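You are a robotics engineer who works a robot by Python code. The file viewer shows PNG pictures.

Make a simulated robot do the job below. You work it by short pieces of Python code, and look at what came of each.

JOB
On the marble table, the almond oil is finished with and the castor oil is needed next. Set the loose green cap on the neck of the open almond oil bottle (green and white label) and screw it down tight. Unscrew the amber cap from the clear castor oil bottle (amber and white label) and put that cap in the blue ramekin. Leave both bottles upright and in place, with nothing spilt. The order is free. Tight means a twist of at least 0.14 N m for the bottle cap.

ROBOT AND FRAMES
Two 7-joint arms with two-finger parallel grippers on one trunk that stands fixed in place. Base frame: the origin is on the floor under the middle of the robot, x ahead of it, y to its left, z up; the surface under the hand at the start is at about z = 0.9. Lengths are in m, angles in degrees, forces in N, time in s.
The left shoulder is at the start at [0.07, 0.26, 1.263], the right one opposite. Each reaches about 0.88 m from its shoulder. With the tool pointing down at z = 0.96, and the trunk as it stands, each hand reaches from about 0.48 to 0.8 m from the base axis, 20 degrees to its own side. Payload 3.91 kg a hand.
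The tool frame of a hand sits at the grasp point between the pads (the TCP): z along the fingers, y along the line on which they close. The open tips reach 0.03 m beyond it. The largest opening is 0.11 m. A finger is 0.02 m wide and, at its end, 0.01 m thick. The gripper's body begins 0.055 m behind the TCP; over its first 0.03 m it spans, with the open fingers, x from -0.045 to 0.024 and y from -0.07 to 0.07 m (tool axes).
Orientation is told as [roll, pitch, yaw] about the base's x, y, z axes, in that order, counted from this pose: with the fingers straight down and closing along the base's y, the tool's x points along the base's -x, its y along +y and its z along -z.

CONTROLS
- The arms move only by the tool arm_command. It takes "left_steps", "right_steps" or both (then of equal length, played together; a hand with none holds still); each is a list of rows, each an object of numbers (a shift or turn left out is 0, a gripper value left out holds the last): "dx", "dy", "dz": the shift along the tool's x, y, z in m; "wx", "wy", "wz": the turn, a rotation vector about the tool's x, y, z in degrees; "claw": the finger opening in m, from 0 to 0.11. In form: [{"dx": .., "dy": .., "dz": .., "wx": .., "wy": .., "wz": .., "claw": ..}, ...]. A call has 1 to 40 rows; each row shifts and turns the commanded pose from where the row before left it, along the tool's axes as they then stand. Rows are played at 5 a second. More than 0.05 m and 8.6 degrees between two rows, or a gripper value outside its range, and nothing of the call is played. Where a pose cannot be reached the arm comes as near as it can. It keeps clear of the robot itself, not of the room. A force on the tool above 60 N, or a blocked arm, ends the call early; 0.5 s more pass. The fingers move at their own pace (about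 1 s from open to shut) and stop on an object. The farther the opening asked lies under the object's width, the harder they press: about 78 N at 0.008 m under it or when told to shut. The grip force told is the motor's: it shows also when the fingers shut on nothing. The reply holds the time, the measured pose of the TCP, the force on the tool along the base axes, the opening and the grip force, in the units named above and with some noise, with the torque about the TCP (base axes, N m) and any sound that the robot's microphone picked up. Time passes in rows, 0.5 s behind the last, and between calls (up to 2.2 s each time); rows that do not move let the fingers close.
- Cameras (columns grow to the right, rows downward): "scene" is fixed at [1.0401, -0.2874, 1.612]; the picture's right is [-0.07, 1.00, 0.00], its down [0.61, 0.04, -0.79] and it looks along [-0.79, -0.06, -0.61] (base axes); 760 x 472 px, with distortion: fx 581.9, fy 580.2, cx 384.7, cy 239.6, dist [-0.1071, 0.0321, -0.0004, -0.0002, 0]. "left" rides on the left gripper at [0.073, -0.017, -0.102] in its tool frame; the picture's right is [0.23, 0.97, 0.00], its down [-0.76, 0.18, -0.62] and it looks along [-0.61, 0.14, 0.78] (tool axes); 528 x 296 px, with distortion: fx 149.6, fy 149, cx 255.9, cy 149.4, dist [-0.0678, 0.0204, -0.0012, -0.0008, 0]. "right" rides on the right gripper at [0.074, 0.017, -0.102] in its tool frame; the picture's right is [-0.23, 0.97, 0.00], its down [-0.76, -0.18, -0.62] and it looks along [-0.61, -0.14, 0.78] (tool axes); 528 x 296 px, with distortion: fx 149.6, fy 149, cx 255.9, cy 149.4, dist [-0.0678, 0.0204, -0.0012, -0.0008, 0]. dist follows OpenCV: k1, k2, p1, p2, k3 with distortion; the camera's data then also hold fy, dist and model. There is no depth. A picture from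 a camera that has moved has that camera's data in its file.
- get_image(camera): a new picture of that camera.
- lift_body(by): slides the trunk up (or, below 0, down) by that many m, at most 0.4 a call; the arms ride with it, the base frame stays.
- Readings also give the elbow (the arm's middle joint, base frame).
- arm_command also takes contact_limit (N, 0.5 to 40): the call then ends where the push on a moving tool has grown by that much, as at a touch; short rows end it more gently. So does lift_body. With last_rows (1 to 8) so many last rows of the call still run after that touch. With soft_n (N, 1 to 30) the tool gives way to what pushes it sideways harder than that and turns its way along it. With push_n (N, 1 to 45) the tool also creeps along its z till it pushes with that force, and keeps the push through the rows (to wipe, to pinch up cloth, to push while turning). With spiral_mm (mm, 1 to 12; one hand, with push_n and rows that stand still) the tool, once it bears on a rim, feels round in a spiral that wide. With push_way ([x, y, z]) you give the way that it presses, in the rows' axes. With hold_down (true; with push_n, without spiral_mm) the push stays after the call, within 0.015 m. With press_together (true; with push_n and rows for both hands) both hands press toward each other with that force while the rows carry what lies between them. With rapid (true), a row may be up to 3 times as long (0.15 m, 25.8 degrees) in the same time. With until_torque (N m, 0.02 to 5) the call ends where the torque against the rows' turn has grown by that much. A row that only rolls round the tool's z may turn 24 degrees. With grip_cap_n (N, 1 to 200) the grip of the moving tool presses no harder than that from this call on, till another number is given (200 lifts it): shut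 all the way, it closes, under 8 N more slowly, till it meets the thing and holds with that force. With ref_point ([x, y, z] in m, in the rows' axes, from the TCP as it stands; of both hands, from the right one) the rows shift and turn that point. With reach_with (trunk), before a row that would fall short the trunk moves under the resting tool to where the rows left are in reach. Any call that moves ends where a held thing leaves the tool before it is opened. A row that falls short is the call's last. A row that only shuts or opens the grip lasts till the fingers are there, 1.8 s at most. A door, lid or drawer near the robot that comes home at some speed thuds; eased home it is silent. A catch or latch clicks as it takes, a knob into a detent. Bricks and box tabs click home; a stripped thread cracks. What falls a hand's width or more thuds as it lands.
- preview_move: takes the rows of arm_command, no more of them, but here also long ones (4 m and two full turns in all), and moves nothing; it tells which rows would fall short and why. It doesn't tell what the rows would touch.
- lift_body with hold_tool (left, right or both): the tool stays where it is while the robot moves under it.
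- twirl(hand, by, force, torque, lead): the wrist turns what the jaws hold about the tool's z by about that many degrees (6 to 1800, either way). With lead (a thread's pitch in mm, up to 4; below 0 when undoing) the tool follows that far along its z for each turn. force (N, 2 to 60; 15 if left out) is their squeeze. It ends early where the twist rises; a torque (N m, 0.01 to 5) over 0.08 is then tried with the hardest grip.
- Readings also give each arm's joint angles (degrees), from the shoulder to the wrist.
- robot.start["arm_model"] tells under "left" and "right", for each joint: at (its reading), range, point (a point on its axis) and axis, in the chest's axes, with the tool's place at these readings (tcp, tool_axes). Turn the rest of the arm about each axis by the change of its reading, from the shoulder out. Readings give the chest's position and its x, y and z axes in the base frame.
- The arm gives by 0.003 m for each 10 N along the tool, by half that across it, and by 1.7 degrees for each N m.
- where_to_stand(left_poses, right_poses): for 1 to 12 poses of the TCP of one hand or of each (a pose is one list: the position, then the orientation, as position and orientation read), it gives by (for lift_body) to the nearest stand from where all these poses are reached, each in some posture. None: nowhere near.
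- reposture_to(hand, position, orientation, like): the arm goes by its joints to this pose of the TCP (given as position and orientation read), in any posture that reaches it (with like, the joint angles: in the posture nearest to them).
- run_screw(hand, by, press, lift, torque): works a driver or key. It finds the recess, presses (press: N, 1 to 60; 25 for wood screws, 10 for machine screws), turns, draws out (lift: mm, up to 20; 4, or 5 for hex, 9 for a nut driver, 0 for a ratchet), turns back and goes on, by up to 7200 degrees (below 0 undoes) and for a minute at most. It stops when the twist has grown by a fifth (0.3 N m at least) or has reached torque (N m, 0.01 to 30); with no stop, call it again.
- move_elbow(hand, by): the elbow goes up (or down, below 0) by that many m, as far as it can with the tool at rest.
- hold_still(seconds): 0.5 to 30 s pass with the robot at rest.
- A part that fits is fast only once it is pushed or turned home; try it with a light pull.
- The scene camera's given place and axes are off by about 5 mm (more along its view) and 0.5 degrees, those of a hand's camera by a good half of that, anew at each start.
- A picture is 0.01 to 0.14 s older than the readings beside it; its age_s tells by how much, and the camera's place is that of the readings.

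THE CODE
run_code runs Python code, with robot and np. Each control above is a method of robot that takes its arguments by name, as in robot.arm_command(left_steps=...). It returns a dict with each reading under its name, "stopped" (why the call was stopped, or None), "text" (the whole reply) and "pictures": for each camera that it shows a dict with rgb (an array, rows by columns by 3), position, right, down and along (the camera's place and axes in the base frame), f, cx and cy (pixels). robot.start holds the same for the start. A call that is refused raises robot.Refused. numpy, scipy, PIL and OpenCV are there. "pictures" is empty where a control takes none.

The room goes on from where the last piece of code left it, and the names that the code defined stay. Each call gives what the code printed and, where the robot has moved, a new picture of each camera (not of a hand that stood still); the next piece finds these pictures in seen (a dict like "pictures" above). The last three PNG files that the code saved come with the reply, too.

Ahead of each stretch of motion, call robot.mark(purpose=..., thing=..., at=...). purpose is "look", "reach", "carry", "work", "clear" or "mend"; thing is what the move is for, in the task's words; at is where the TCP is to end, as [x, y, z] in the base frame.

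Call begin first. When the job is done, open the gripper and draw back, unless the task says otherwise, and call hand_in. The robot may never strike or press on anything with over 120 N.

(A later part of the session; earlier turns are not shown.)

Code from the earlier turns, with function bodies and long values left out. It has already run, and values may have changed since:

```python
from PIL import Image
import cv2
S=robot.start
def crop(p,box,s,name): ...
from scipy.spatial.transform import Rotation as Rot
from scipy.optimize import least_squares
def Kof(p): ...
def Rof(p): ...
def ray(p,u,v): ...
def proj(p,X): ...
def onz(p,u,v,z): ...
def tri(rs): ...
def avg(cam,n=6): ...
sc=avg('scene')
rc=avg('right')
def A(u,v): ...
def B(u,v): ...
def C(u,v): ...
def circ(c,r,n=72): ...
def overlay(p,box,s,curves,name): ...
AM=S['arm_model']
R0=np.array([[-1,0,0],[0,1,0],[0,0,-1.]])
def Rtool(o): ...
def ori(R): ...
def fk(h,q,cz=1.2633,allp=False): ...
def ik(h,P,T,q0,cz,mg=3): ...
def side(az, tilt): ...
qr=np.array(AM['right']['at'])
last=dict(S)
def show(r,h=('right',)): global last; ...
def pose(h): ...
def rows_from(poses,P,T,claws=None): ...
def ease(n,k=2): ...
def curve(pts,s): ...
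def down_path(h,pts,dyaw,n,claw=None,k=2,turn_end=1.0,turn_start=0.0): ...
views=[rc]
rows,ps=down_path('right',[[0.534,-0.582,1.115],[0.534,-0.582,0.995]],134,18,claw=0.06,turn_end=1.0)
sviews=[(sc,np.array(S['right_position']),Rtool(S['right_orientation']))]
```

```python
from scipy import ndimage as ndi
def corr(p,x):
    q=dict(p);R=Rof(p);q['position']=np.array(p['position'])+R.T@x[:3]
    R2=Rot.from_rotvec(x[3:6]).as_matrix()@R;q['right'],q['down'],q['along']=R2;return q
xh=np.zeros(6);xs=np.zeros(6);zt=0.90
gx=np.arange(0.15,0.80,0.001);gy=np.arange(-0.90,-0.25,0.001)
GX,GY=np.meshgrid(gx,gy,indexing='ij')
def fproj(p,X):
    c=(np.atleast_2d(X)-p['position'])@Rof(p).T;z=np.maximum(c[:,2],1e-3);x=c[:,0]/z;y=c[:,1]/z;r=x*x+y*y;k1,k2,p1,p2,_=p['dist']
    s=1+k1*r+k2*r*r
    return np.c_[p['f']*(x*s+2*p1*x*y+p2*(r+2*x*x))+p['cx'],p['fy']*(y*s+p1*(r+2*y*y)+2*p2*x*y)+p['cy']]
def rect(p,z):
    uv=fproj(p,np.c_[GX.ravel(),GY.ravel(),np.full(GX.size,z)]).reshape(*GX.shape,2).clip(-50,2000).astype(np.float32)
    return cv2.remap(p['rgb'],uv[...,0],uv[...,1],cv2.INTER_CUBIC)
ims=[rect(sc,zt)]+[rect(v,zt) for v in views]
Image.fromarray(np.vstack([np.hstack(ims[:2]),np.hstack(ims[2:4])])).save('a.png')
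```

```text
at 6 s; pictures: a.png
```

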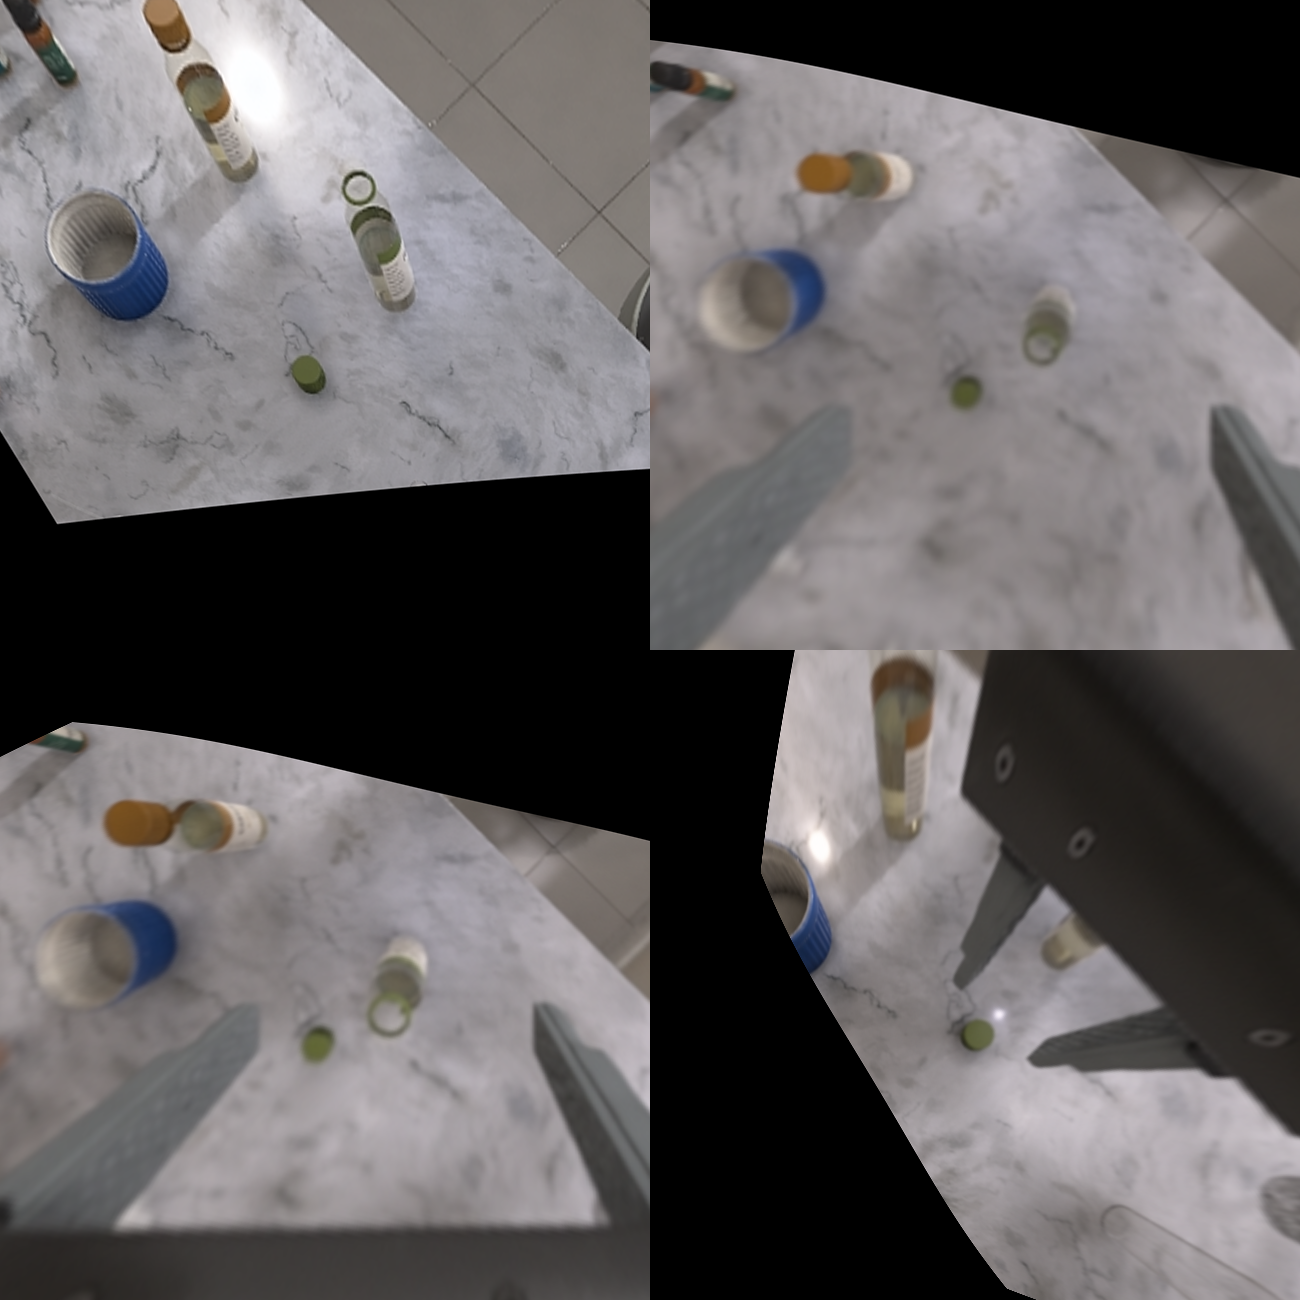

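```python
def bp(im,s1,s2=9):
    g=im.astype(np.float32).mean(2);return ndi.gaussian_filter(g,s1)-ndi.gaussian_filter(g,s2)
def match(v,ref,sr=16,hw=20,thr=.8):
    vc=corr(v,xh);rf=corr(ref,xs)
    a=rect(rf,zt);b=rect(vc,zt)
    h=vc['position'][2]-zt
    Ab=bp(a,max(1.5,h*7.5));Bb=bp(b,1.5)
    def bad(im):
        f=im.astype(float);return (f.max(2)-f.min(2)>28)|(f.mean(2)<75)|(f.mean(2)>238)
    ba=bad(a);bb=bad(b);out=[]
    for i in range(hw+sr,len(gx)-hw-sr,16):
        for j in range(hw+sr,len(gy)-hw-sr,16):
            if ba[i-hw:i+hw+1,j-hw:j+hw+1].sum()>4 or bb[i-hw:i+hw+1,j-hw:j+hw+1].sum()>4: continue
            t=Ab[i-hw:i+hw+1,j-hw:j+hw+1]
            if t.std()<1.0: continue
            m=cv2.matchTemplate(Bb[i-hw-sr:i+hw+sr+1,j-hw-sr:j+hw+sr+1],t,cv2.TM_CCOEFF_NORMED)
            k,l=np.unravel_index(m.argmax(),m.shape)
            if m[k,l]<thr or k in(0,2*sr) or l in(0,2*sr): continue
            dk=.5*(m[k-1,l]-m[k+1,l])/(m[k-1,l]-2*m[k,l]+m[k+1,l]);dl=.5*(m[k,l-1]-m[k,l+1])/(m[k,l-1]-2*m[k,l]+m[k,l+1])
            X=np.array([gx[i],gy[j],zt]);Y=X+[(k+dk-sr)*.001,(l+dl-sr)*.001,0]
            out.append(np.r_[fproj(rf,X)[0],fproj(vc,Y)[0]])
    return np.array(out).reshape(-1,4)
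def onzv(p,uv,z):
    x=cv2.undistortPointsIter(np.ascontiguousarray(uv,float).reshape(-1,1,2),Kof(p),np.array(p['dist'],float),None,None,(3,50,1e-9))[:,0]
    d=np.c_[x,np.ones(len(x))]@Rof(p);o=np.array(p['position']);return o+d*((z-o[2])/d[:,2])[:,None]
def bundle(M,extra=None):
    nv=len(M)
    def f(x):
        h=x[:6];s=x[6:12];z=x[12];r=[h[:3]/.002,h[3:]/.004,s[:3]/np.array([.004,.004,.008]),s[3:]/.007,[(z-.9)/.01]]
        rf=corr(sc,s)
        for i,m in enumerate(M):
            e=x[13+6*i:19+6*i];r+=[e[:3]/.0005,e[3:]/.001]
            if len(m): 
                d=(fproj(corr(views[i],h+e),onzv(rf,m[:,:2],z))-m[:,2:]).ravel()/.5
                r.append(np.sign(d)*np.sqrt(np.log1p(d*d)))
        if extra: r.append(extra(x))
        return np.concatenate(r)
    s=least_squares(f,np.r_[xh,xs,zt,np.zeros(6*nv)],x_scale=.001)
    sd=np.sqrt(np.diag(np.linalg.inv(s.jac.T@s.jac)))
    return s.x,sd
for it in range(2):
    M=[match(v,sc,sr=18 if it==0 else 6) for v in views]
    x,sd=bundle(M);xh,xs,zt=x[:6],x[6:12],x[12];E=x[13:].reshape(-1,6)
    print([len(m) for m in M],xh,xs,zt,'\nsd',sd[:13])
    print([np.median(np.abs(fproj(corr(views[i],xh+E[i]),onzv(corr(sc,xs),m[:,:2],zt))-m[:,2:])) for i,m in enumerate(M)])
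print(E)
V=[corr(v,xh+E[i]) for i,v in enumerate(views)];SC=corr(sc,xs)
def px(u,v,x0,y0,s): return (x0+(u+.5)/s-.5,y0+(v+.5)/s-.5)
print('green top',tri([ray(SC,*A(280,1058)),ray(V[0],*B(681,617)),ray(V[1],*px(796,560,70,30,5)),ray(V[2],*px(497,441,130,0,4))]))
print('ring',tri([ray(SC,*A(642,563)),ray(V[0],*B(800,500)),ray(V[1],*px(915,482,70,30,5))]))
print('amber top',tri([ray(SC,*A(186,155)),ray(V[0],*B(177,229)),ray(V[1],*px(168,208,70,30,5))]))
```

```text
[333, 232, 69] [-0.0004 -0.0023 -0.0012  0.0045 -0.0032 -0.0034] [ 0.0013 -0.0017 -0.0021  0.0075 -0.0058  0.0046] 0.9018204533883618 
sd [0.0007 0.0013 0.0015 0.0014 0.0021 0.0024 0.0019 0.0016 0.0026 0.0007 0.0025 0.0019 0.0021]
[np.float64(0.11311498779699036), np.float64(0.12717769111939958), np.float64(0.19788476762317941)]
[363, 255, 86] [-0.0003 -0.0025 -0.0013  0.0052 -0.0028 -0.0034] [ 0.0018 -0.0018 -0.0026  0.0075 -0.0055  0.0043] 0.9017154801621629 
sd [0.0007 0.0013 0.0015 0.0013 0.002  0.0024 0.0019 0.0016 0.0026 0.0007 0.0025 0.0019 0.0021]
[np.float64(0.10474919646823366), np.float64(0.12280629793602316), np.float64(0.23189012965674038)]
[[ 0.0005 -0.0004  0.     -0.0001 -0.0018  0.0003]
 [-0.0005  0.0003 -0.      0.0006  0.0006 -0.0005]
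 [-0.     -0.     -0.0001 -0.0002  0.0009 -0.0001]]
green top (array([ 0.5366, -0.5785,  0.9127]), [0.0009, 0.0004, 0.0004, 0.0009])
ring (array([ 0.453 , -0.4942,  1.0098]), [0.0001, 0.0006, 0.0006])
amber top (array([ 0.3264, -0.6478,  1.0271]), [0.0008, 0.0011, 0.0007])
at 6 s; pictures: none, as the robot has not moved
```

```python
P,T=pose('right')
def seg(a,b,n=20): return np.linspace(a,b,n)
def fingers(P,T,w):
    cs=[]
    for sy in(-1,1):
        y=sy*w/2
        for a,b in [([.01,y,.03],[-.01,y,.03]),([.01,y,.03],[.01,y,-.04]),([-.01,y,.03],[-.01,y,-.04]),([.01,y,.03],[.01,y+sy*.01,.03])]:
            cs.append(seg(a,b)@T.T+P)
    return cs
g=np.array([.5366,-.5785,.9135])
overlay(V[2],(190,80,340,200),8,fingers(P,T,.06)+[circ(g,.0143),circ([g[0],g[1],zt],.0143)],'a.png')
overlay(corr(sviews[2][0],xs),(170,330,240,420),12,fingers(P,T,.06)+[circ(g,.0143),circ([g[0],g[1],zt],.0143)],'b.png')
overlay(corr(sviews[1][0],xs),(205,190,340,270),8,fingers(sviews[1][1],sviews[1][2],.11),'c.png')
print((views[2]['position']-P)@T)
```

```text
[ 0.073   0.0161 -0.1022]
at 6 s; pictures: a.png, b.png, c.png
```

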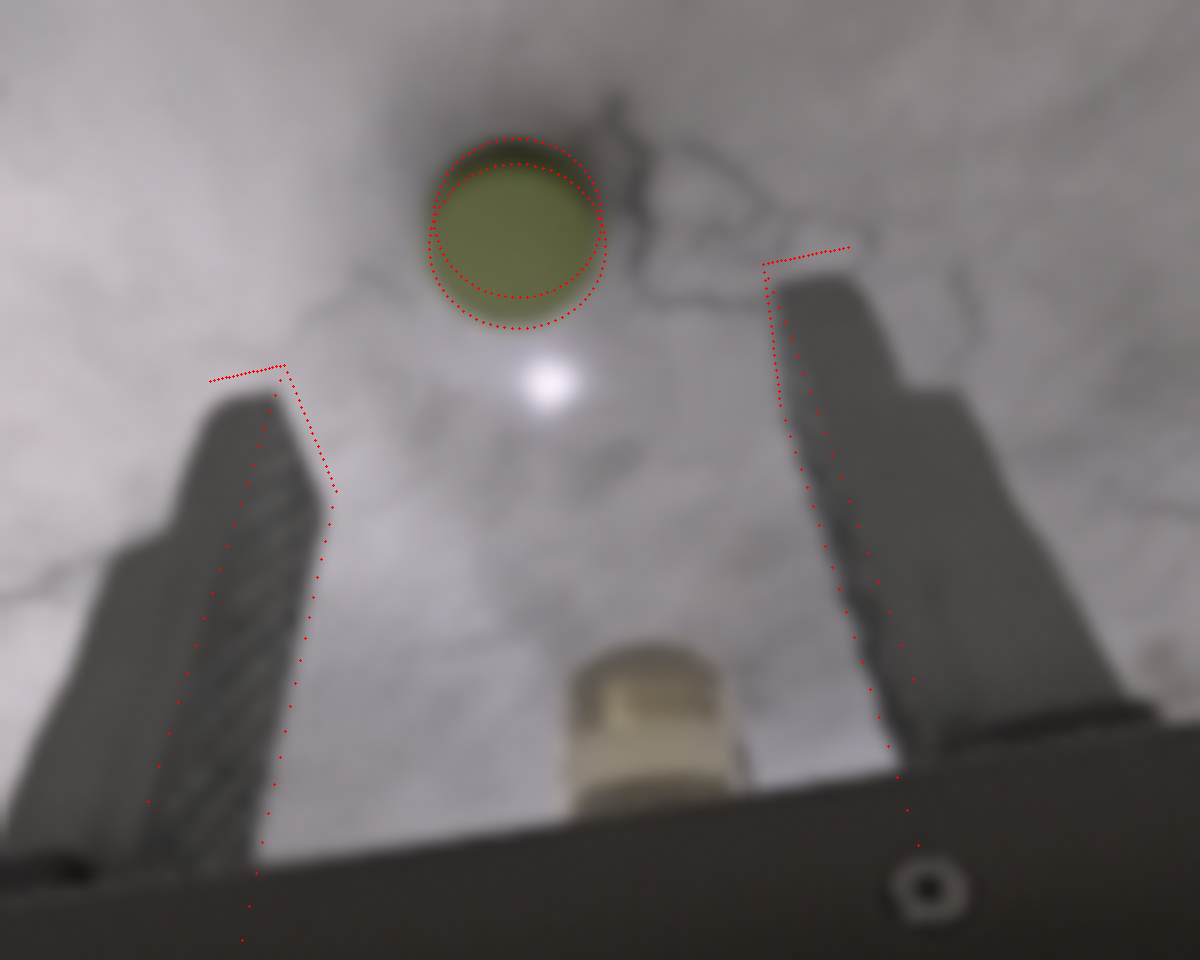

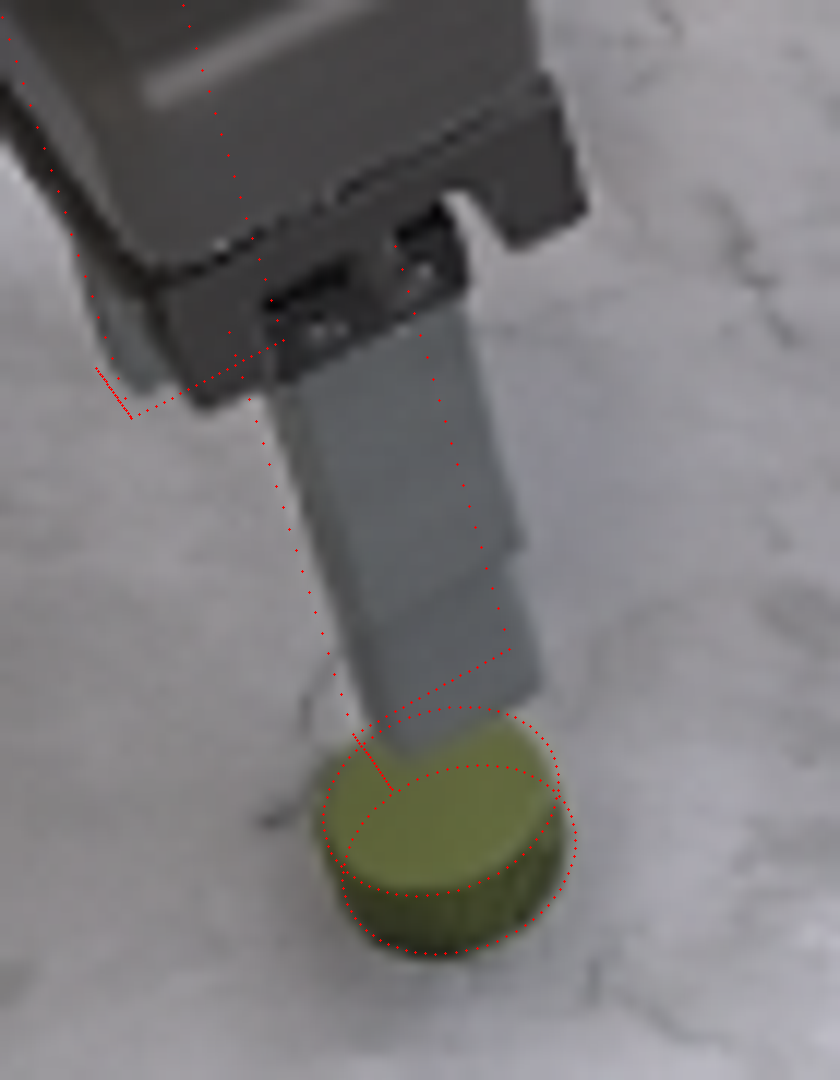

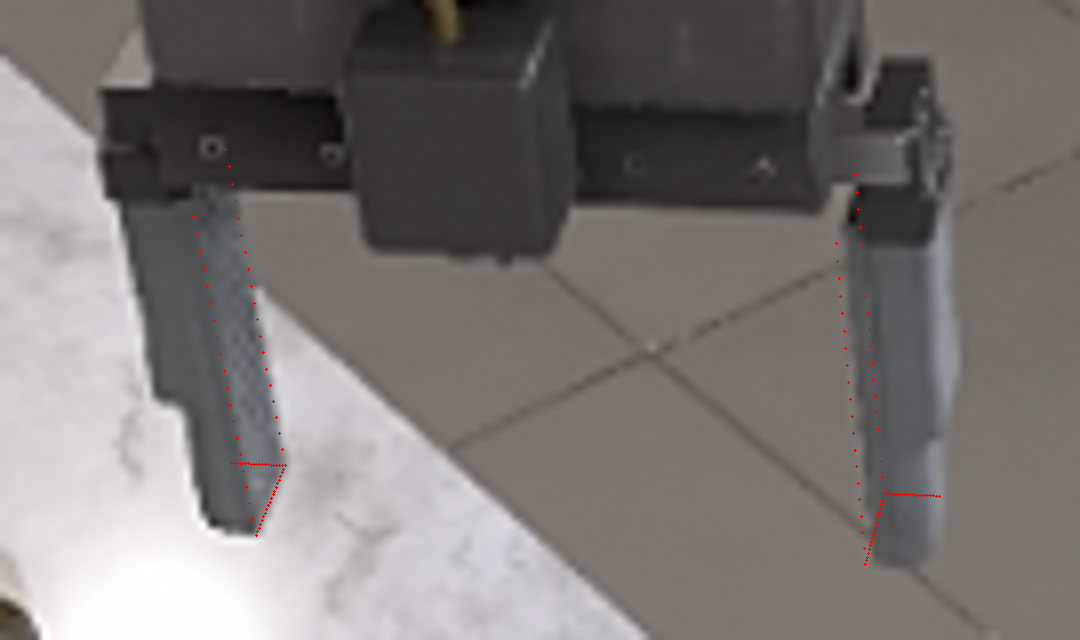

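```python
robot.mark(purpose='reach',thing='green cap',at=[0.5368,-0.5785,0.931])
rows,ps=down_path('right',[[0.5368,-0.5785,0.97],[0.5368,-0.5785,0.942]],21,5,claw=0.05)
show(robot.arm_command(right_steps=rows))
views.append(avg('right',5)); sviews.append((avg('scene',4),*pose('right')))
def refit(extra=None):
    global M,xh,xs,zt,E,V,SC
    while len(M)<len(views): M.append(match(views[len(M)],sc,sr=7))
    x,sd=bundle(M,extra);xh,xs,zt=x[:6],x[6:12],x[12];E=x[13:].reshape(-1,6)
    print([len(m) for m in M],xh,xs,zt,'\nsd',sd[:13])
    V=[corr(v,xh+E[i]) for i,v in enumerate(views)];SC=corr(sc,xs)
refit()
P,T=pose('right')
overlay(V[-1],(190,80,340,200),8,fingers(P,T,.05)+[circ(g,.0143),circ([g[0],g[1],zt],.0143)],'a.png')
overlay(corr(sviews[-1][0],xs),(170,340,250,430),12,fingers(P,T,.05)+[circ(g,.0143),circ([g[0],g[1],zt],.0143)],'b.png')
```

```text
max step 0.01757325392028181 7.000713360676833
clock: 7.3
left_position: [0.4539, -0.0545, 1.1116]
left_orientation: [-0.1, 0.1, 0.0]
left_ft_force: [0.0, 0.3, -0.1]
left_ft_torque: [0.01, -0.01, -0.03]
left_gripper_width: 0.1099
left_grasp_force: 0.1
left_joint angles: [134.6, -8.5, -110.9, 89.1, -61.6, 44.5, -169.2]
left_elbow: [0.3412, 0.1761, 1.4165]
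right_position: [0.5387, -0.5776, 0.9404]
right_orientation: [0.1, -0.2, 154.9]
right_ft_force: [-0.3, 0.9, -0.3]
right_ft_torque: [0.0, 0.0, -0.03]
right_gripper_width: 0.0498
right_grasp_force: 0.1
right_joint angles: [-51.4, 140.8, 2.8, 78.4, -33.9, 38.8, -28.5]
right_elbow: [0.3193, -0.4969, 1.3222]
right joints allow a turn about the tool's z of: [220.0, -150.0]
trunk travel left (down, up): [-0.673, 0.267]
chest position: [0.0004, -0.0012, 1.1629]
chest axes: [[1.0, 0.0, -0.0003], [0.0, 1.0, 0.0004], [0.0003, -0.0004, 1.0]]
[363, 255, 86, 97] [-0.001  -0.0028 -0.0015  0.0055 -0.0038 -0.0033] [ 0.0008 -0.0019 -0.0036  0.0075 -0.0062  0.0045] 0.9013342532919608 
sd [0.0006 0.0012 0.0014 0.0011 0.002  0.0024 0.0018 0.0016 0.0022 0.0006 0.0024 0.0019 0.0019]
at 7 s; pictures: scene, right, a.png, b.png
```

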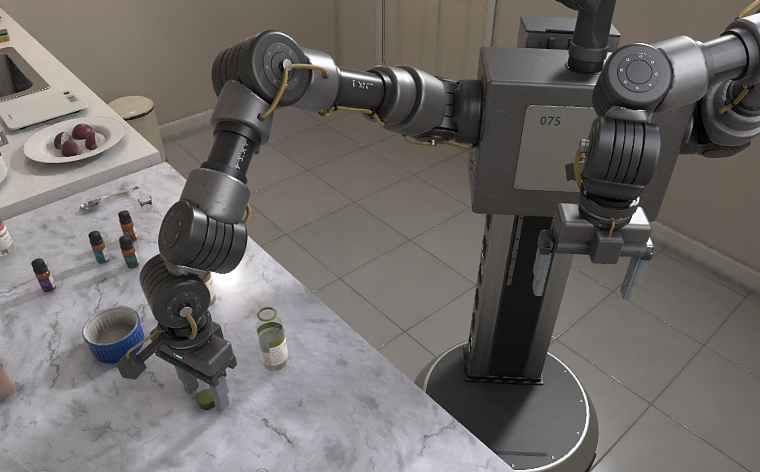

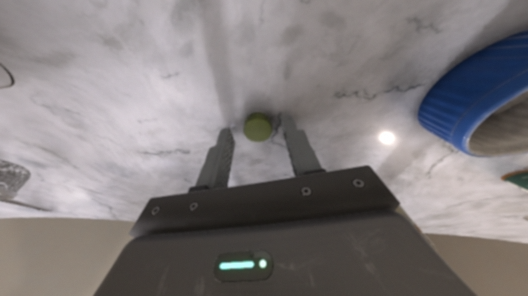

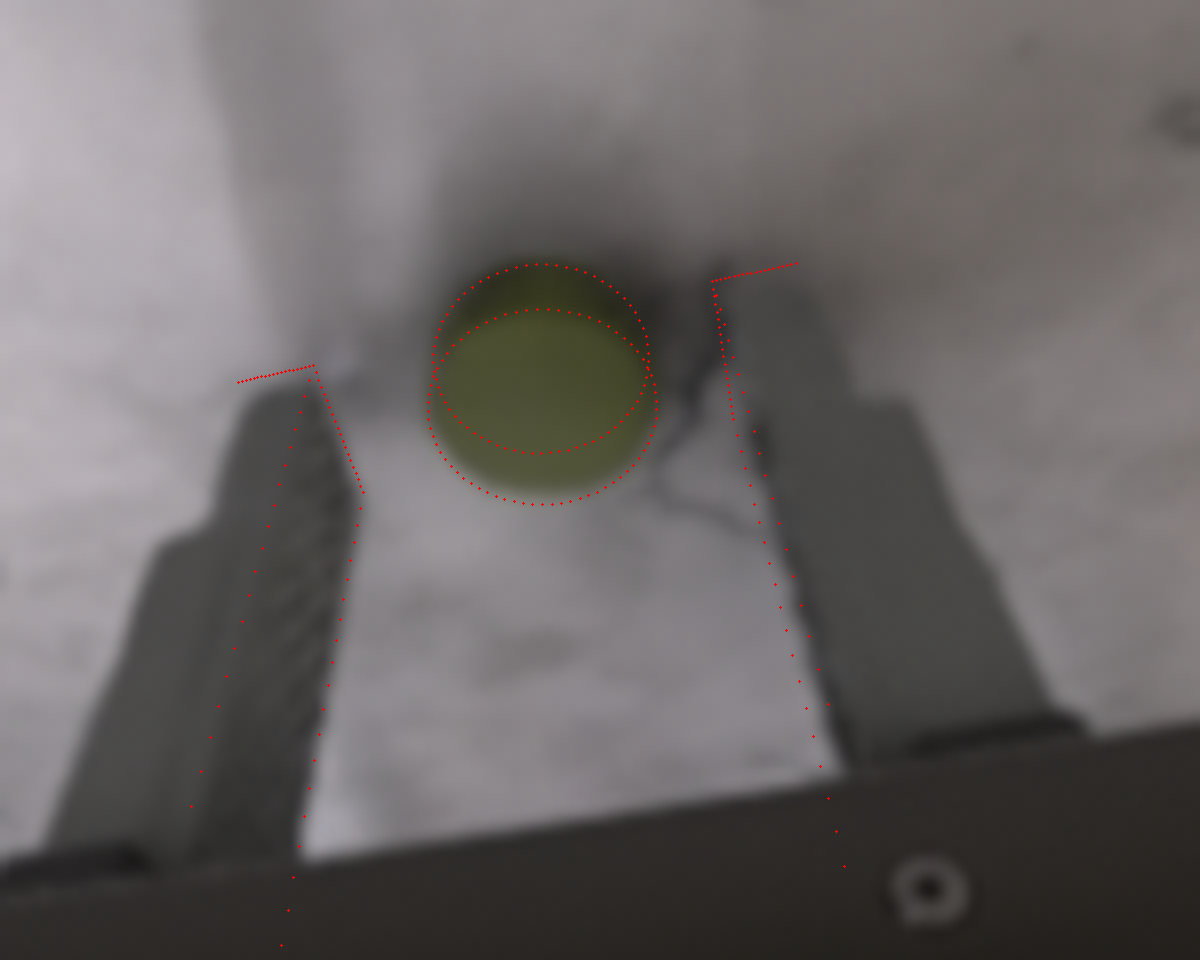

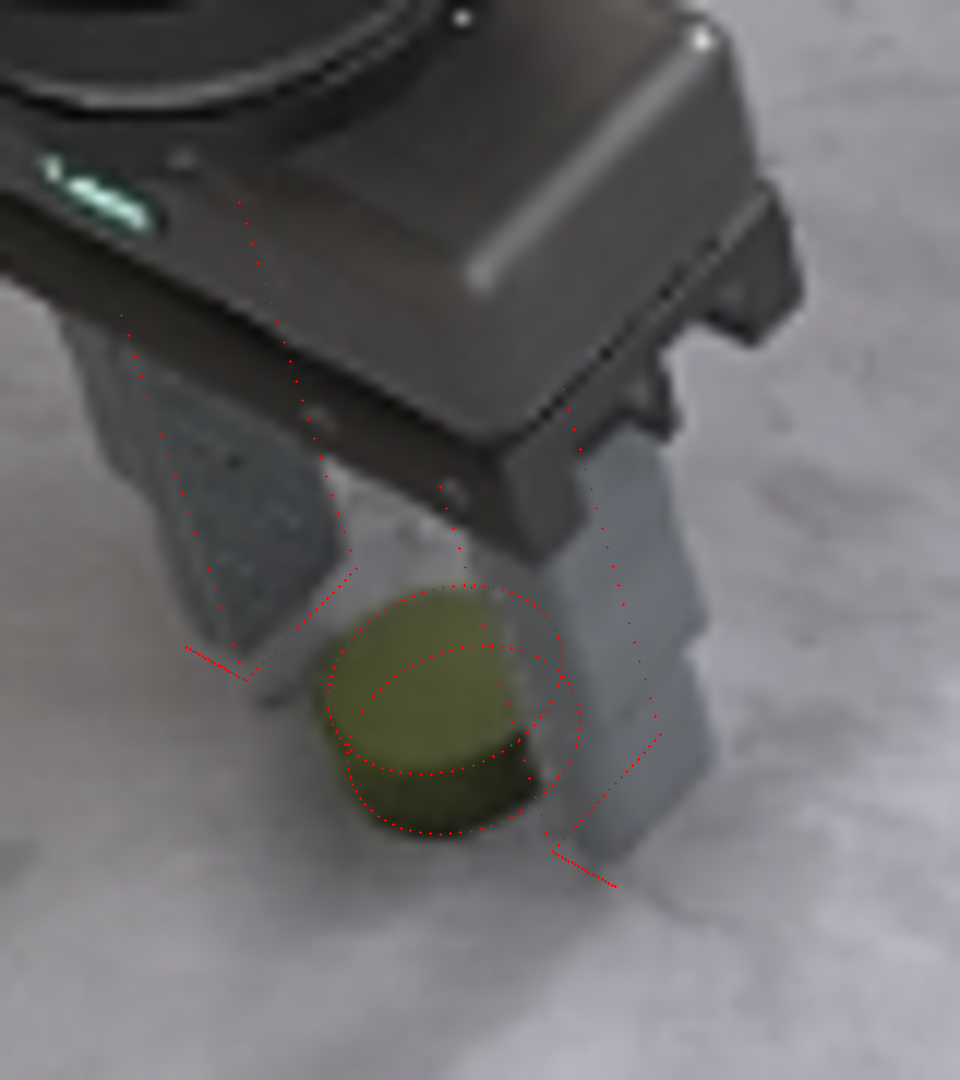

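```python
for i in range(4):
    r=robot.get_image(camera='right');print(r.keys() if i==0 else '',r['pictures']['right']['position'],r['pictures']['right']['along'])
for v,s in zip(views,sviews): print((v['position']-s[1])@s[2], Rot.from_matrix(Rof(v)@s[2]).as_rotvec(degrees=True))
print(fk('right',last['right_joint angles'],last['chest position'][2])[0],last['right_position'])
print('green top',tri([ray(SC,*A(280,1058)),ray(V[0],*B(681,617)),ray(V[1],*px(796,560,70,30,5)),ray(V[2],*px(497,441,130,0,4)),ray(V[3],*px(543,403,190,80,8))]))
print(np.array(last['right_position'])-g)
```

```text
dict_keys(['stopped', 'text', 'taken', 'pictures']) [ 0.597  -0.6257  1.0417] [-0.4901  0.3877 -0.7807]
 [ 0.597  -0.6257  1.0417] [-0.4901  0.3877 -0.7807]
 [ 0.597  -0.6257  1.0417] [-0.4901  0.3877 -0.7807]
 [ 0.597  -0.6257  1.0417] [-0.4901  0.3877 -0.7807]
[ 0.0718  0.0181 -0.102 ] [ 27.2144  34.7203 -98.8022]
[ 0.073   0.0194 -0.1006] [ 27.3156  34.6939 -98.6695]
[ 0.073   0.0161 -0.1022] [ 27.4397  34.4514 -98.572 ]
[ 0.0728  0.019  -0.1015] [ 27.2243  34.6198 -98.8432]
[ 0.5371 -0.5779  0.9411] [0.5387, -0.5776, 0.9404]
green top (array([ 0.5367, -0.5791,  0.9123]), [0.001, 0.0004, 0.0004, 0.0009, 0.0003])
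[0.0021 0.0009 0.0269]
at 7 s; pictures: none, as the robot has not moved
```

```python
def step(h,d,n=1,**kw):
    T=pose(h)[1];v=T.T@np.array(d,float)/n
    return [dict(dx=float(v[0]),dy=float(v[1]),dz=float(v[2]),**kw) for _ in range(n)]
def brief(r,hs=('right',)):
    last.update({k:v for k,v in r.items() if k!='pictures'})
    skip=['trunk','chest','_elbow']+[h+'_' for h in('left','right') if h not in hs]
    print(' | '.join(l for l in r['text'].split('\n') if not any(s in l.split(':')[0] for s in skip)));print('stopped',r['stopped'])
    return r
r=brief(robot.arm_command(right_steps=step('right',[-.001,-.0006,-.0092],3),contact_limit=4))
if r['stopped'] is None:
    r=brief(robot.arm_command(right_steps=[dict(claw=0.0),dict(),dict()],grip_cap_n=45))
vg=avg('right',5);sg=avg('scene',4);Pg,Tg=pose('right')
overlay(corr(vg,xh),(190,80,340,200),8,[circ(g,.0143),circ([g[0],g[1],zt],.0143)],'a.png')
crop(sg,(170,340,250,430),10,'b.png')
```

```text
clock: 8.4 | right_position: [0.5351, -0.5776, 0.932] | right_orientation: [0.1, -0.2, 154.8] | right_ft_force: [-0.4, 0.2, -1.0] | right_ft_torque: [-0.01, -0.02, 0.0] | right_gripper_width: 0.0498 | right_grasp_force: 0.1 | right_joint angles: [-52.1, 140.3, 3.1, 78.9, -33.4, 37.7, -28.3] | right joints allow a turn about the tool's z of: [220.0, -150.0]
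stopped None
clock: 11.3 | right_position: [0.5347, -0.5771, 0.9324] | right_orientation: [0.0, -0.3, 154.8] | right_ft_force: [0.2, -1.4, -0.5] | right_mean force: [-0.07, -0.01, -0.04] | right_ft_torque: [0.01, 0.0, 0.01] | right_gripper_width: 0.0276 | right_grasp_force: 46.2 | right_joint angles: [-52.0, 140.3, 3.1, 79.0, -33.4, 37.8, -28.3] | right joints allow a turn about the tool's z of: [220.0, -150.0]
stopped None
at 11 s; pictures: scene, right, a.png, b.png
```

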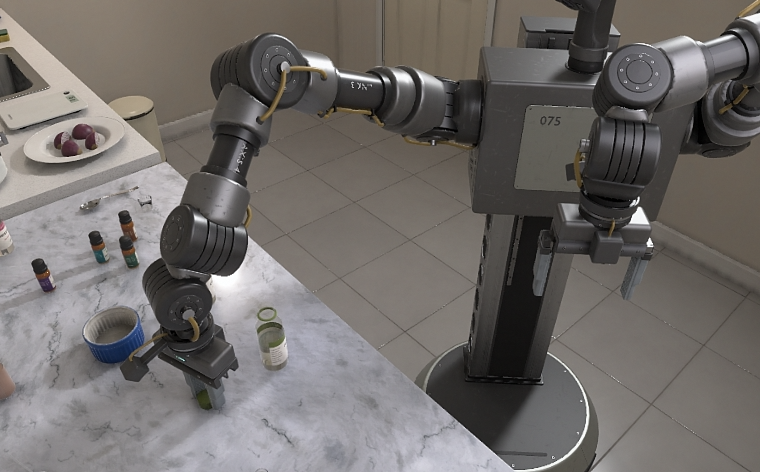

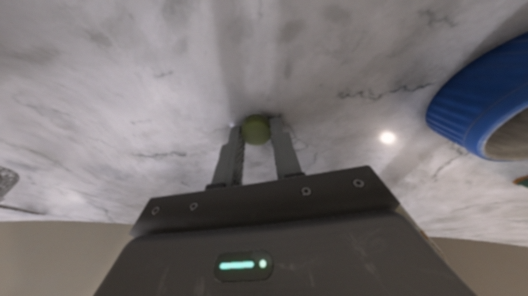

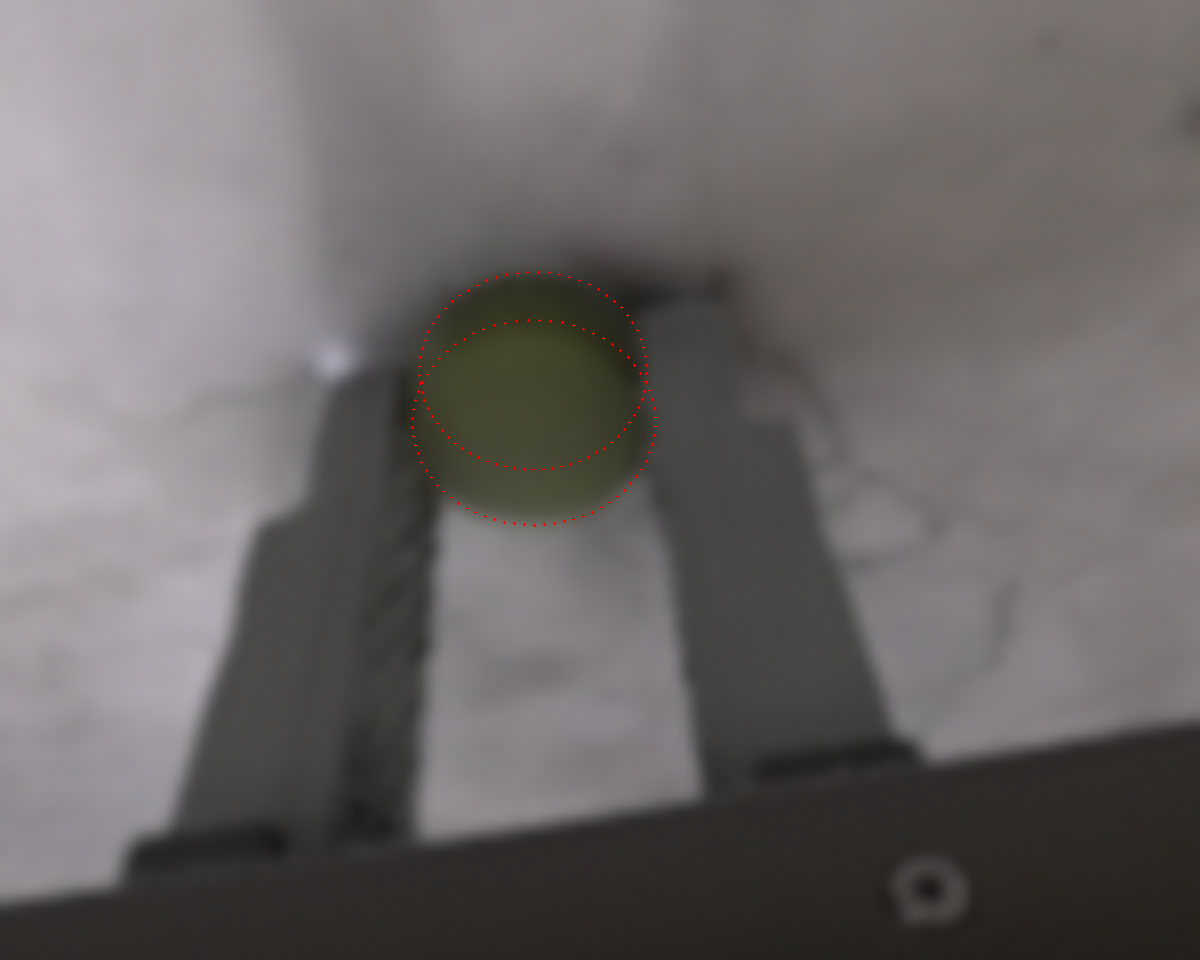

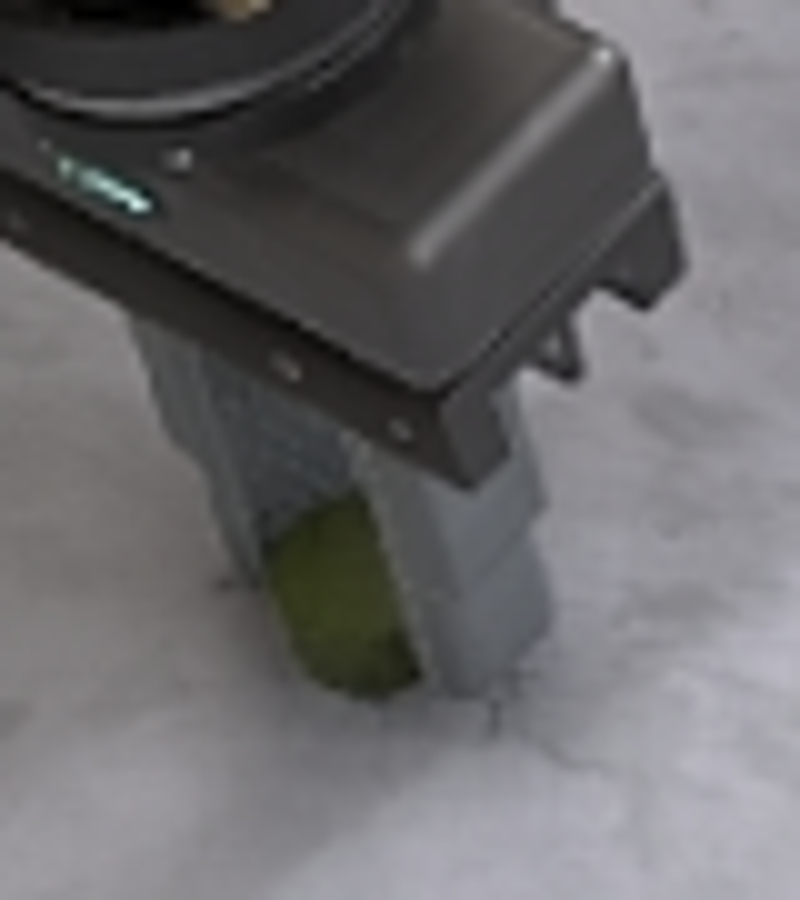

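```python
ring=tri([ray(SC,*A(642,563)),ray(V[0],*B(800,500)),ray(V[1],*px(915,482,70,30,5))])[0];print(ring)
robot.mark(purpose='carry',thing='green cap to the almond oil bottle',at=[float(ring[0]),float(ring[1]),1.052])
rows,ps=down_path('right',[[0.535,-0.577,1.0],[0.52,-0.562,1.095],[ring[0]+.005,ring[1]-.005,1.095],[ring[0],ring[1],1.072]],140,19)
print(ps)
pv=robot.preview_move(right_steps=rows)['text'];print(pv)
if 'every row' in pv:
    brief(robot.arm_command(right_steps=rows))
    views.append(avg('right',6)); sviews.append((avg('scene',5),*pose('right')))
    refit()
    P,T=pose('right')
    cs=[circ(P+T@[0,0,.0195],.0143),circ(P+T@[0,0,.031],.0143),circ(ring,.014)]
    overlay(V[-1],(200,70,320,170),10,cs,'a.png')
    overlay(corr(sviews[-1][0],xs),(230,265,310,355),12,cs,'b.png')
    crop(V[-1],(200,70,320,170),10,'c.png')
```

```text
[ 0.4529 -0.4947  1.0095]
max step 0.015014748099378973 8.235312992626067
[[ 0.5347 -0.5771  0.9374]
 [ 0.5347 -0.577   0.9474]
 [ 0.5344 -0.5767  0.9624]
 [ 0.5339 -0.5761  0.9774]
 [ 0.5332 -0.5753  0.9924]
 [ 0.5322 -0.5742  1.0073]
 [ 0.5308 -0.5728  1.0222]
 [ 0.529  -0.571   1.037 ]
 [ 0.5268 -0.5688  1.0517]
 [ 0.5232 -0.5652  1.0658]
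 [ 0.5174 -0.5594  1.0784]
 [ 0.5093 -0.5513  1.088 ]
 [ 0.4995 -0.5414  1.0934]
 [ 0.489  -0.5309  1.095 ]
 [ 0.4784 -0.5203  1.0942]
 [ 0.468  -0.5099  1.0912]
 [ 0.4587 -0.5005  1.0843]
 [ 0.4542 -0.496   1.0766]
 [ 0.4529 -0.4947  1.072 ]]
every row is in reach
clock: 15.5 | right_position: [0.451, -0.4959, 1.0706] | right_orientation: [0.1, 0.0, -65.1] | right_ft_force: [-0.4, -0.9, 0.4] | right_ft_torque: [0.0, -0.01, 0.0] | right_gripper_width: 0.0276 | right_grasp_force: 45.8 | right_joint angles: [-23.2, 137.6, 9.9, 105.1, -56.3, 35.4, -164.1] | right joints allow a turn about the tool's z of: [340.0, -10.0]
stopped None
[363, 255, 86, 97, 176] [-0.0014 -0.0029 -0.0017  0.006  -0.0048 -0.0025] [ 0.0006 -0.0013 -0.0039  0.0066 -0.0061  0.0053] 0.901619529543674 
sd [0.0005 0.0012 0.0014 0.0009 0.0019 0.0023 0.0018 0.0016 0.0021 0.0006 0.0023 0.0018 0.0019]
at 16 s; pictures: scene, right, a.png, b.png, c.png
```

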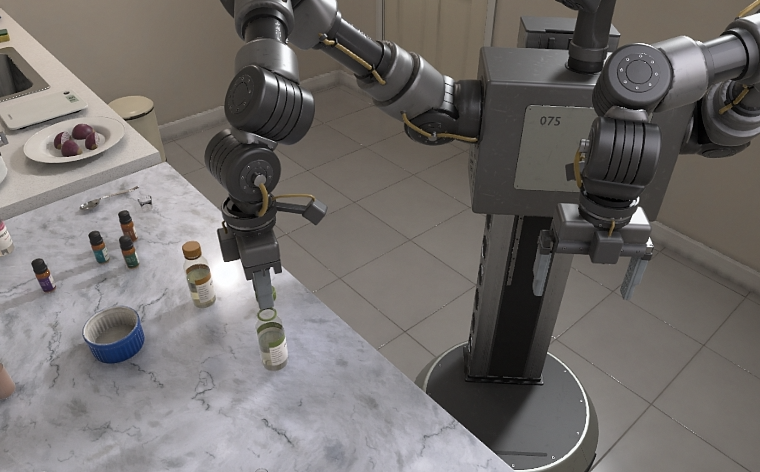

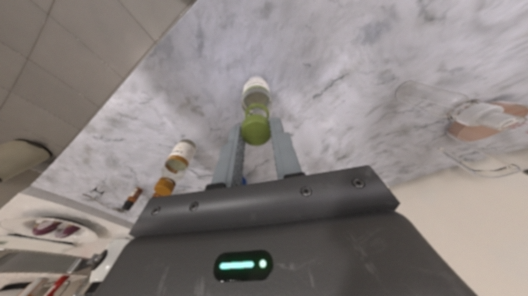

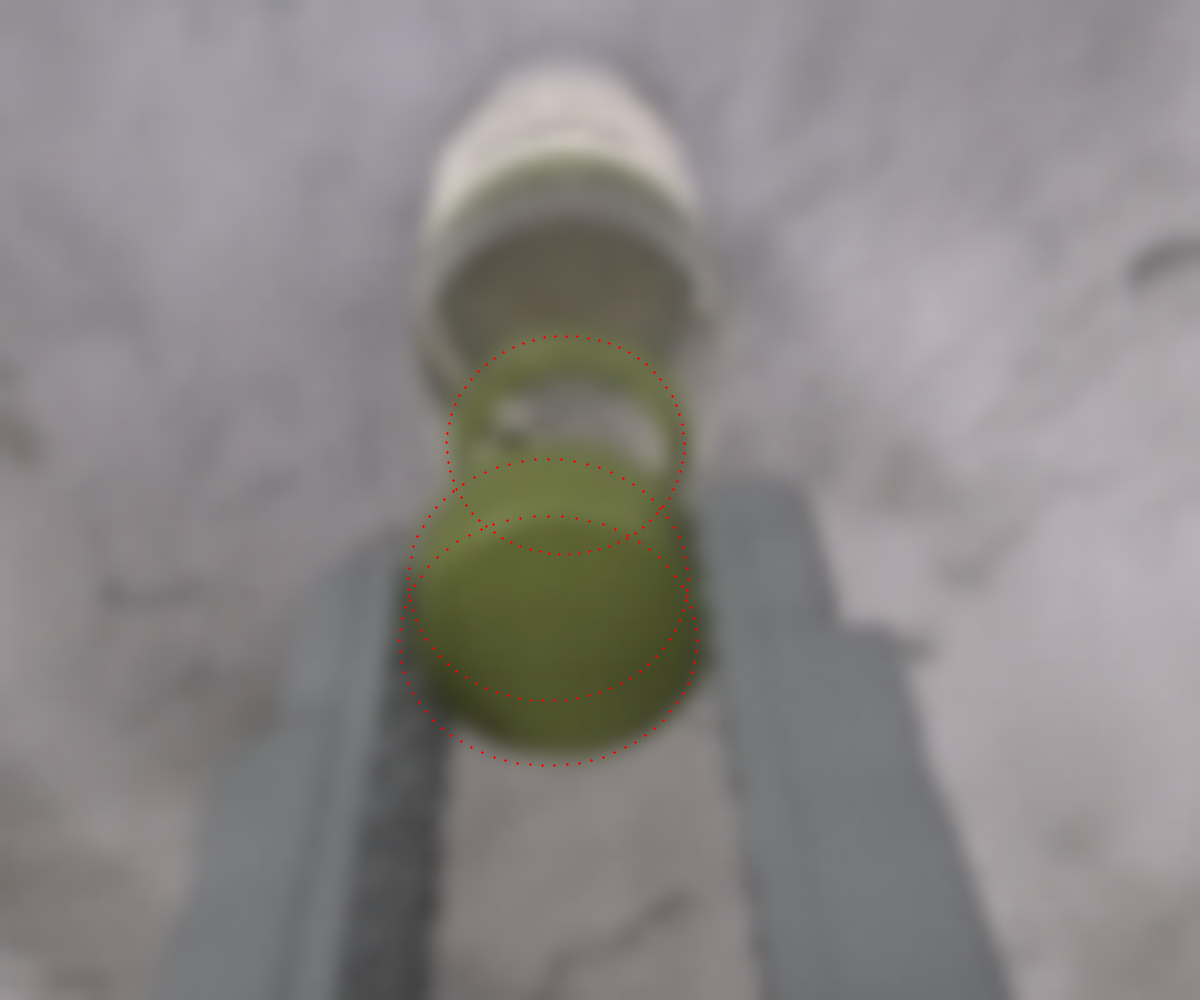

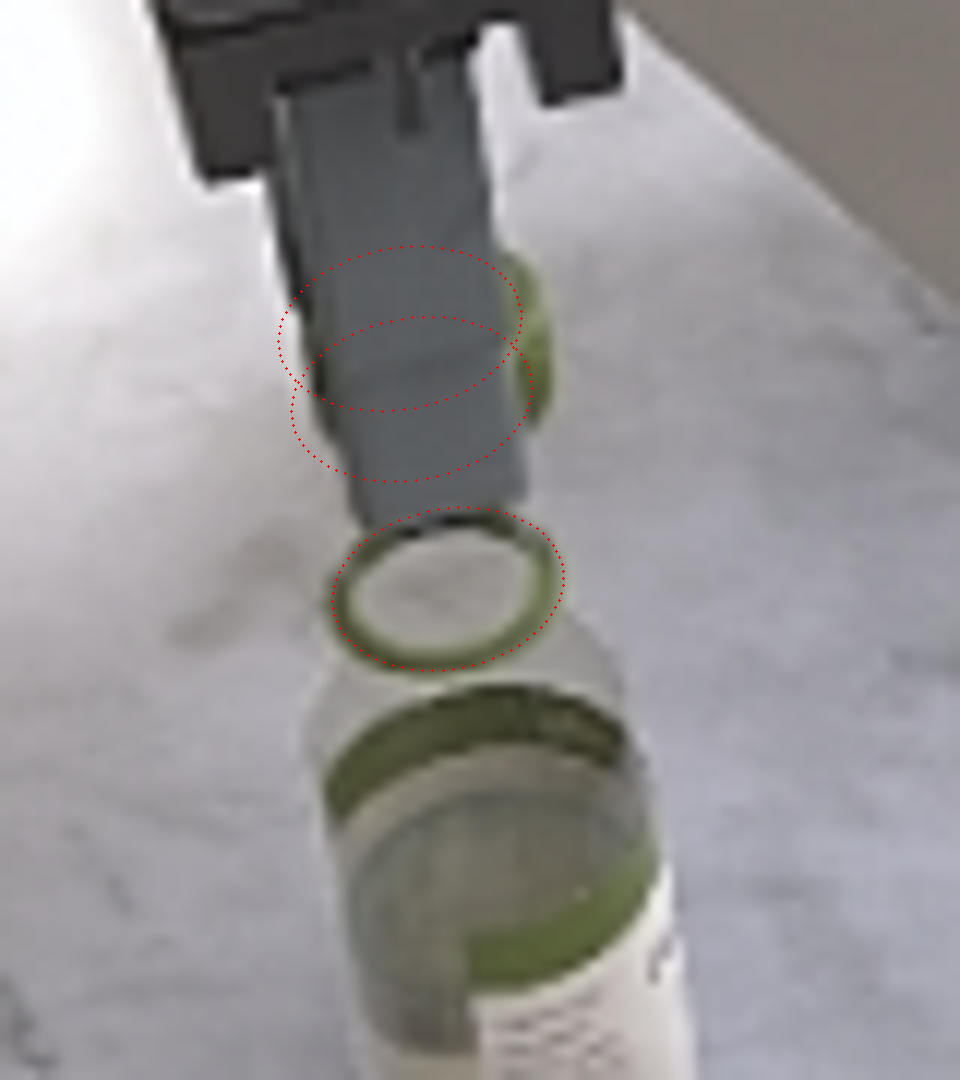

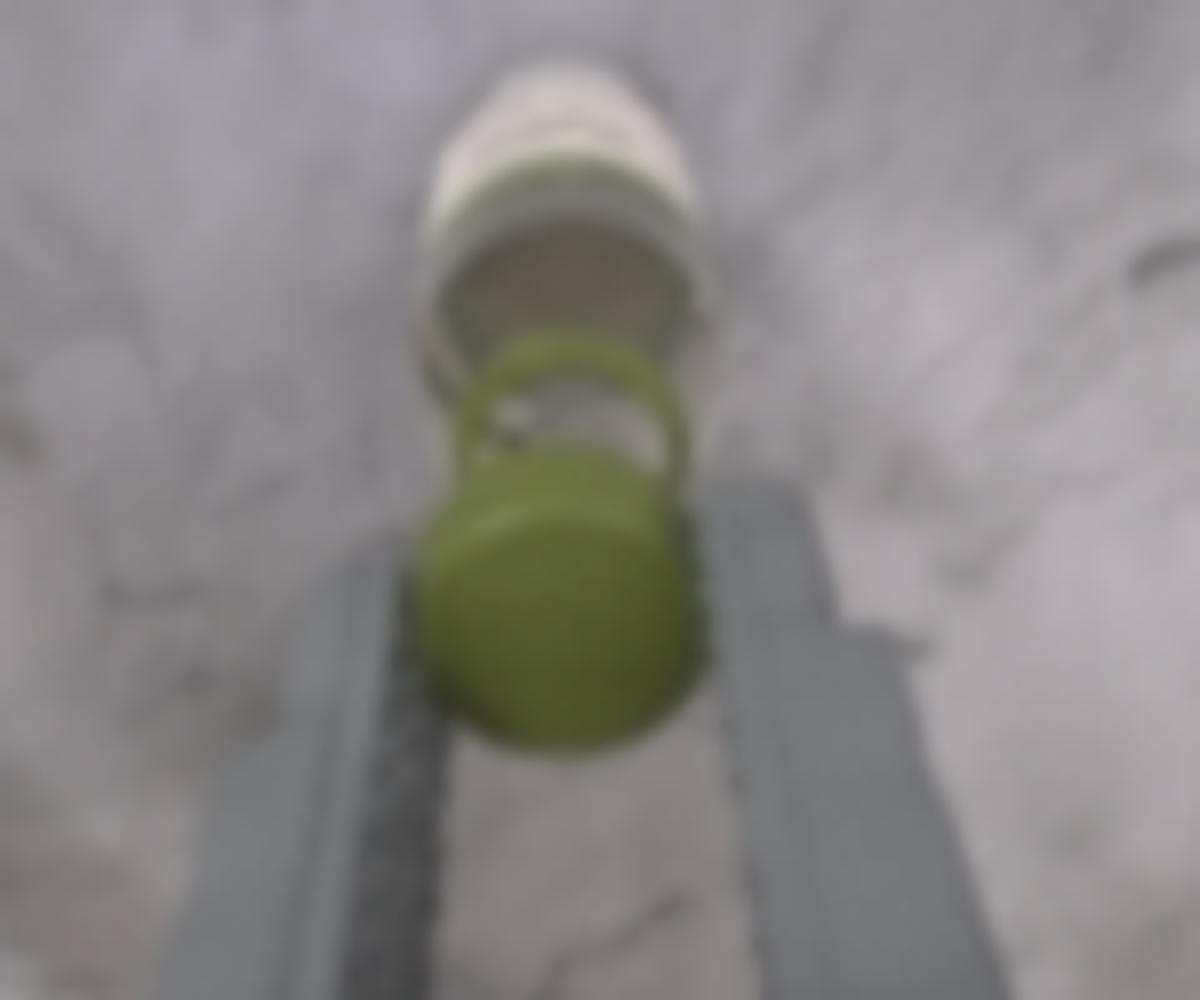

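```python
def vplane(p,c,hw=.03,z0=.99,z1=1.08,res=.0001):
    # picture resampled on the vertical plane through c that faces the camera
    d=np.array(c[:2])-p['position'][:2];d/=np.linalg.norm(d);rt=np.array([d[1],-d[0]])
    s=np.arange(-hw,hw+res/2,res);z=np.arange(z1,z0,-res);Sg,Z=np.meshgrid(s,z)
    X=np.c_[c[0]+Sg.ravel()*rt[0],c[1]+Sg.ravel()*rt[1],Z.ravel()]
    uv=fproj(p,X).reshape(*Sg.shape,2).astype(np.float32)
    return cv2.remap(p['rgb'],uv[...,0],uv[...,1],cv2.INTER_CUBIC),s,z,rt
def grid(im,s,z,ss=(-.0145,0,.0145),zs=()):
    im=im.copy()
    for a in ss: im[::4,np.argmin(abs(s-a))]=(255,0,0)
    for a in zs: im[np.argmin(abs(z-a)),::4]=(0,0,255)
    return im
ring=tri([ray(SC,*px(445,589,230,265,12)),ray(V[0],*B(800,500)),ray(V[1],*px(915,482,70,30,5)),ray(V[4],*px(570,445,200,70,10))]);print(ring);ring=ring[0]
s12=corr(avg('scene',12),xs)
im,s,z,rt=vplane(s12,ring);print(rt)
im2,s2,z2,rt2=vplane(V[4],ring);print(rt2)
Image.fromarray(np.hstack([grid(im,s,z,zs=(1.01,1.025,1.04,1.05)),grid(im2,s,z,zs=(1.01,1.025,1.04,1.05))])).save('a.png')
amb=tri([ray(SC,*px(314,190,165,230,12)),ray(V[0],*B(177,229)),ray(V[1],*px(168,208,70,30,5))]);print(amb);amb=amb[0]
im3,s3,z3,_=vplane(SC,amb,z0=.87,z1=1.06,res=.0002);im4,_,_,_=vplane(SC,ring,z0=.87,z1=1.06,res=.0002);im5,_,_,_=vplane(V[2],amb,z0=.87,z1=1.06,res=.0002)
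Image.fromarray(np.hstack([grid(i,s3,z3,ss=(-.02,-.0145,0,.0145,.02),zs=(zt,.99,1.01,1.027)) for i in(im3,im4,im5)])).save('b.png')
```

```text
(array([ 0.4532, -0.4948,  1.0091]), [0.0004, 0.0006, 0.0005, 0.0006])
[-0.3331  0.9429]
[-0.9736 -0.2284]
(array([ 0.3263, -0.6487,  1.0271]), [0.0007, 0.001, 0.0007])
at 16 s; pictures: a.png, b.png
```

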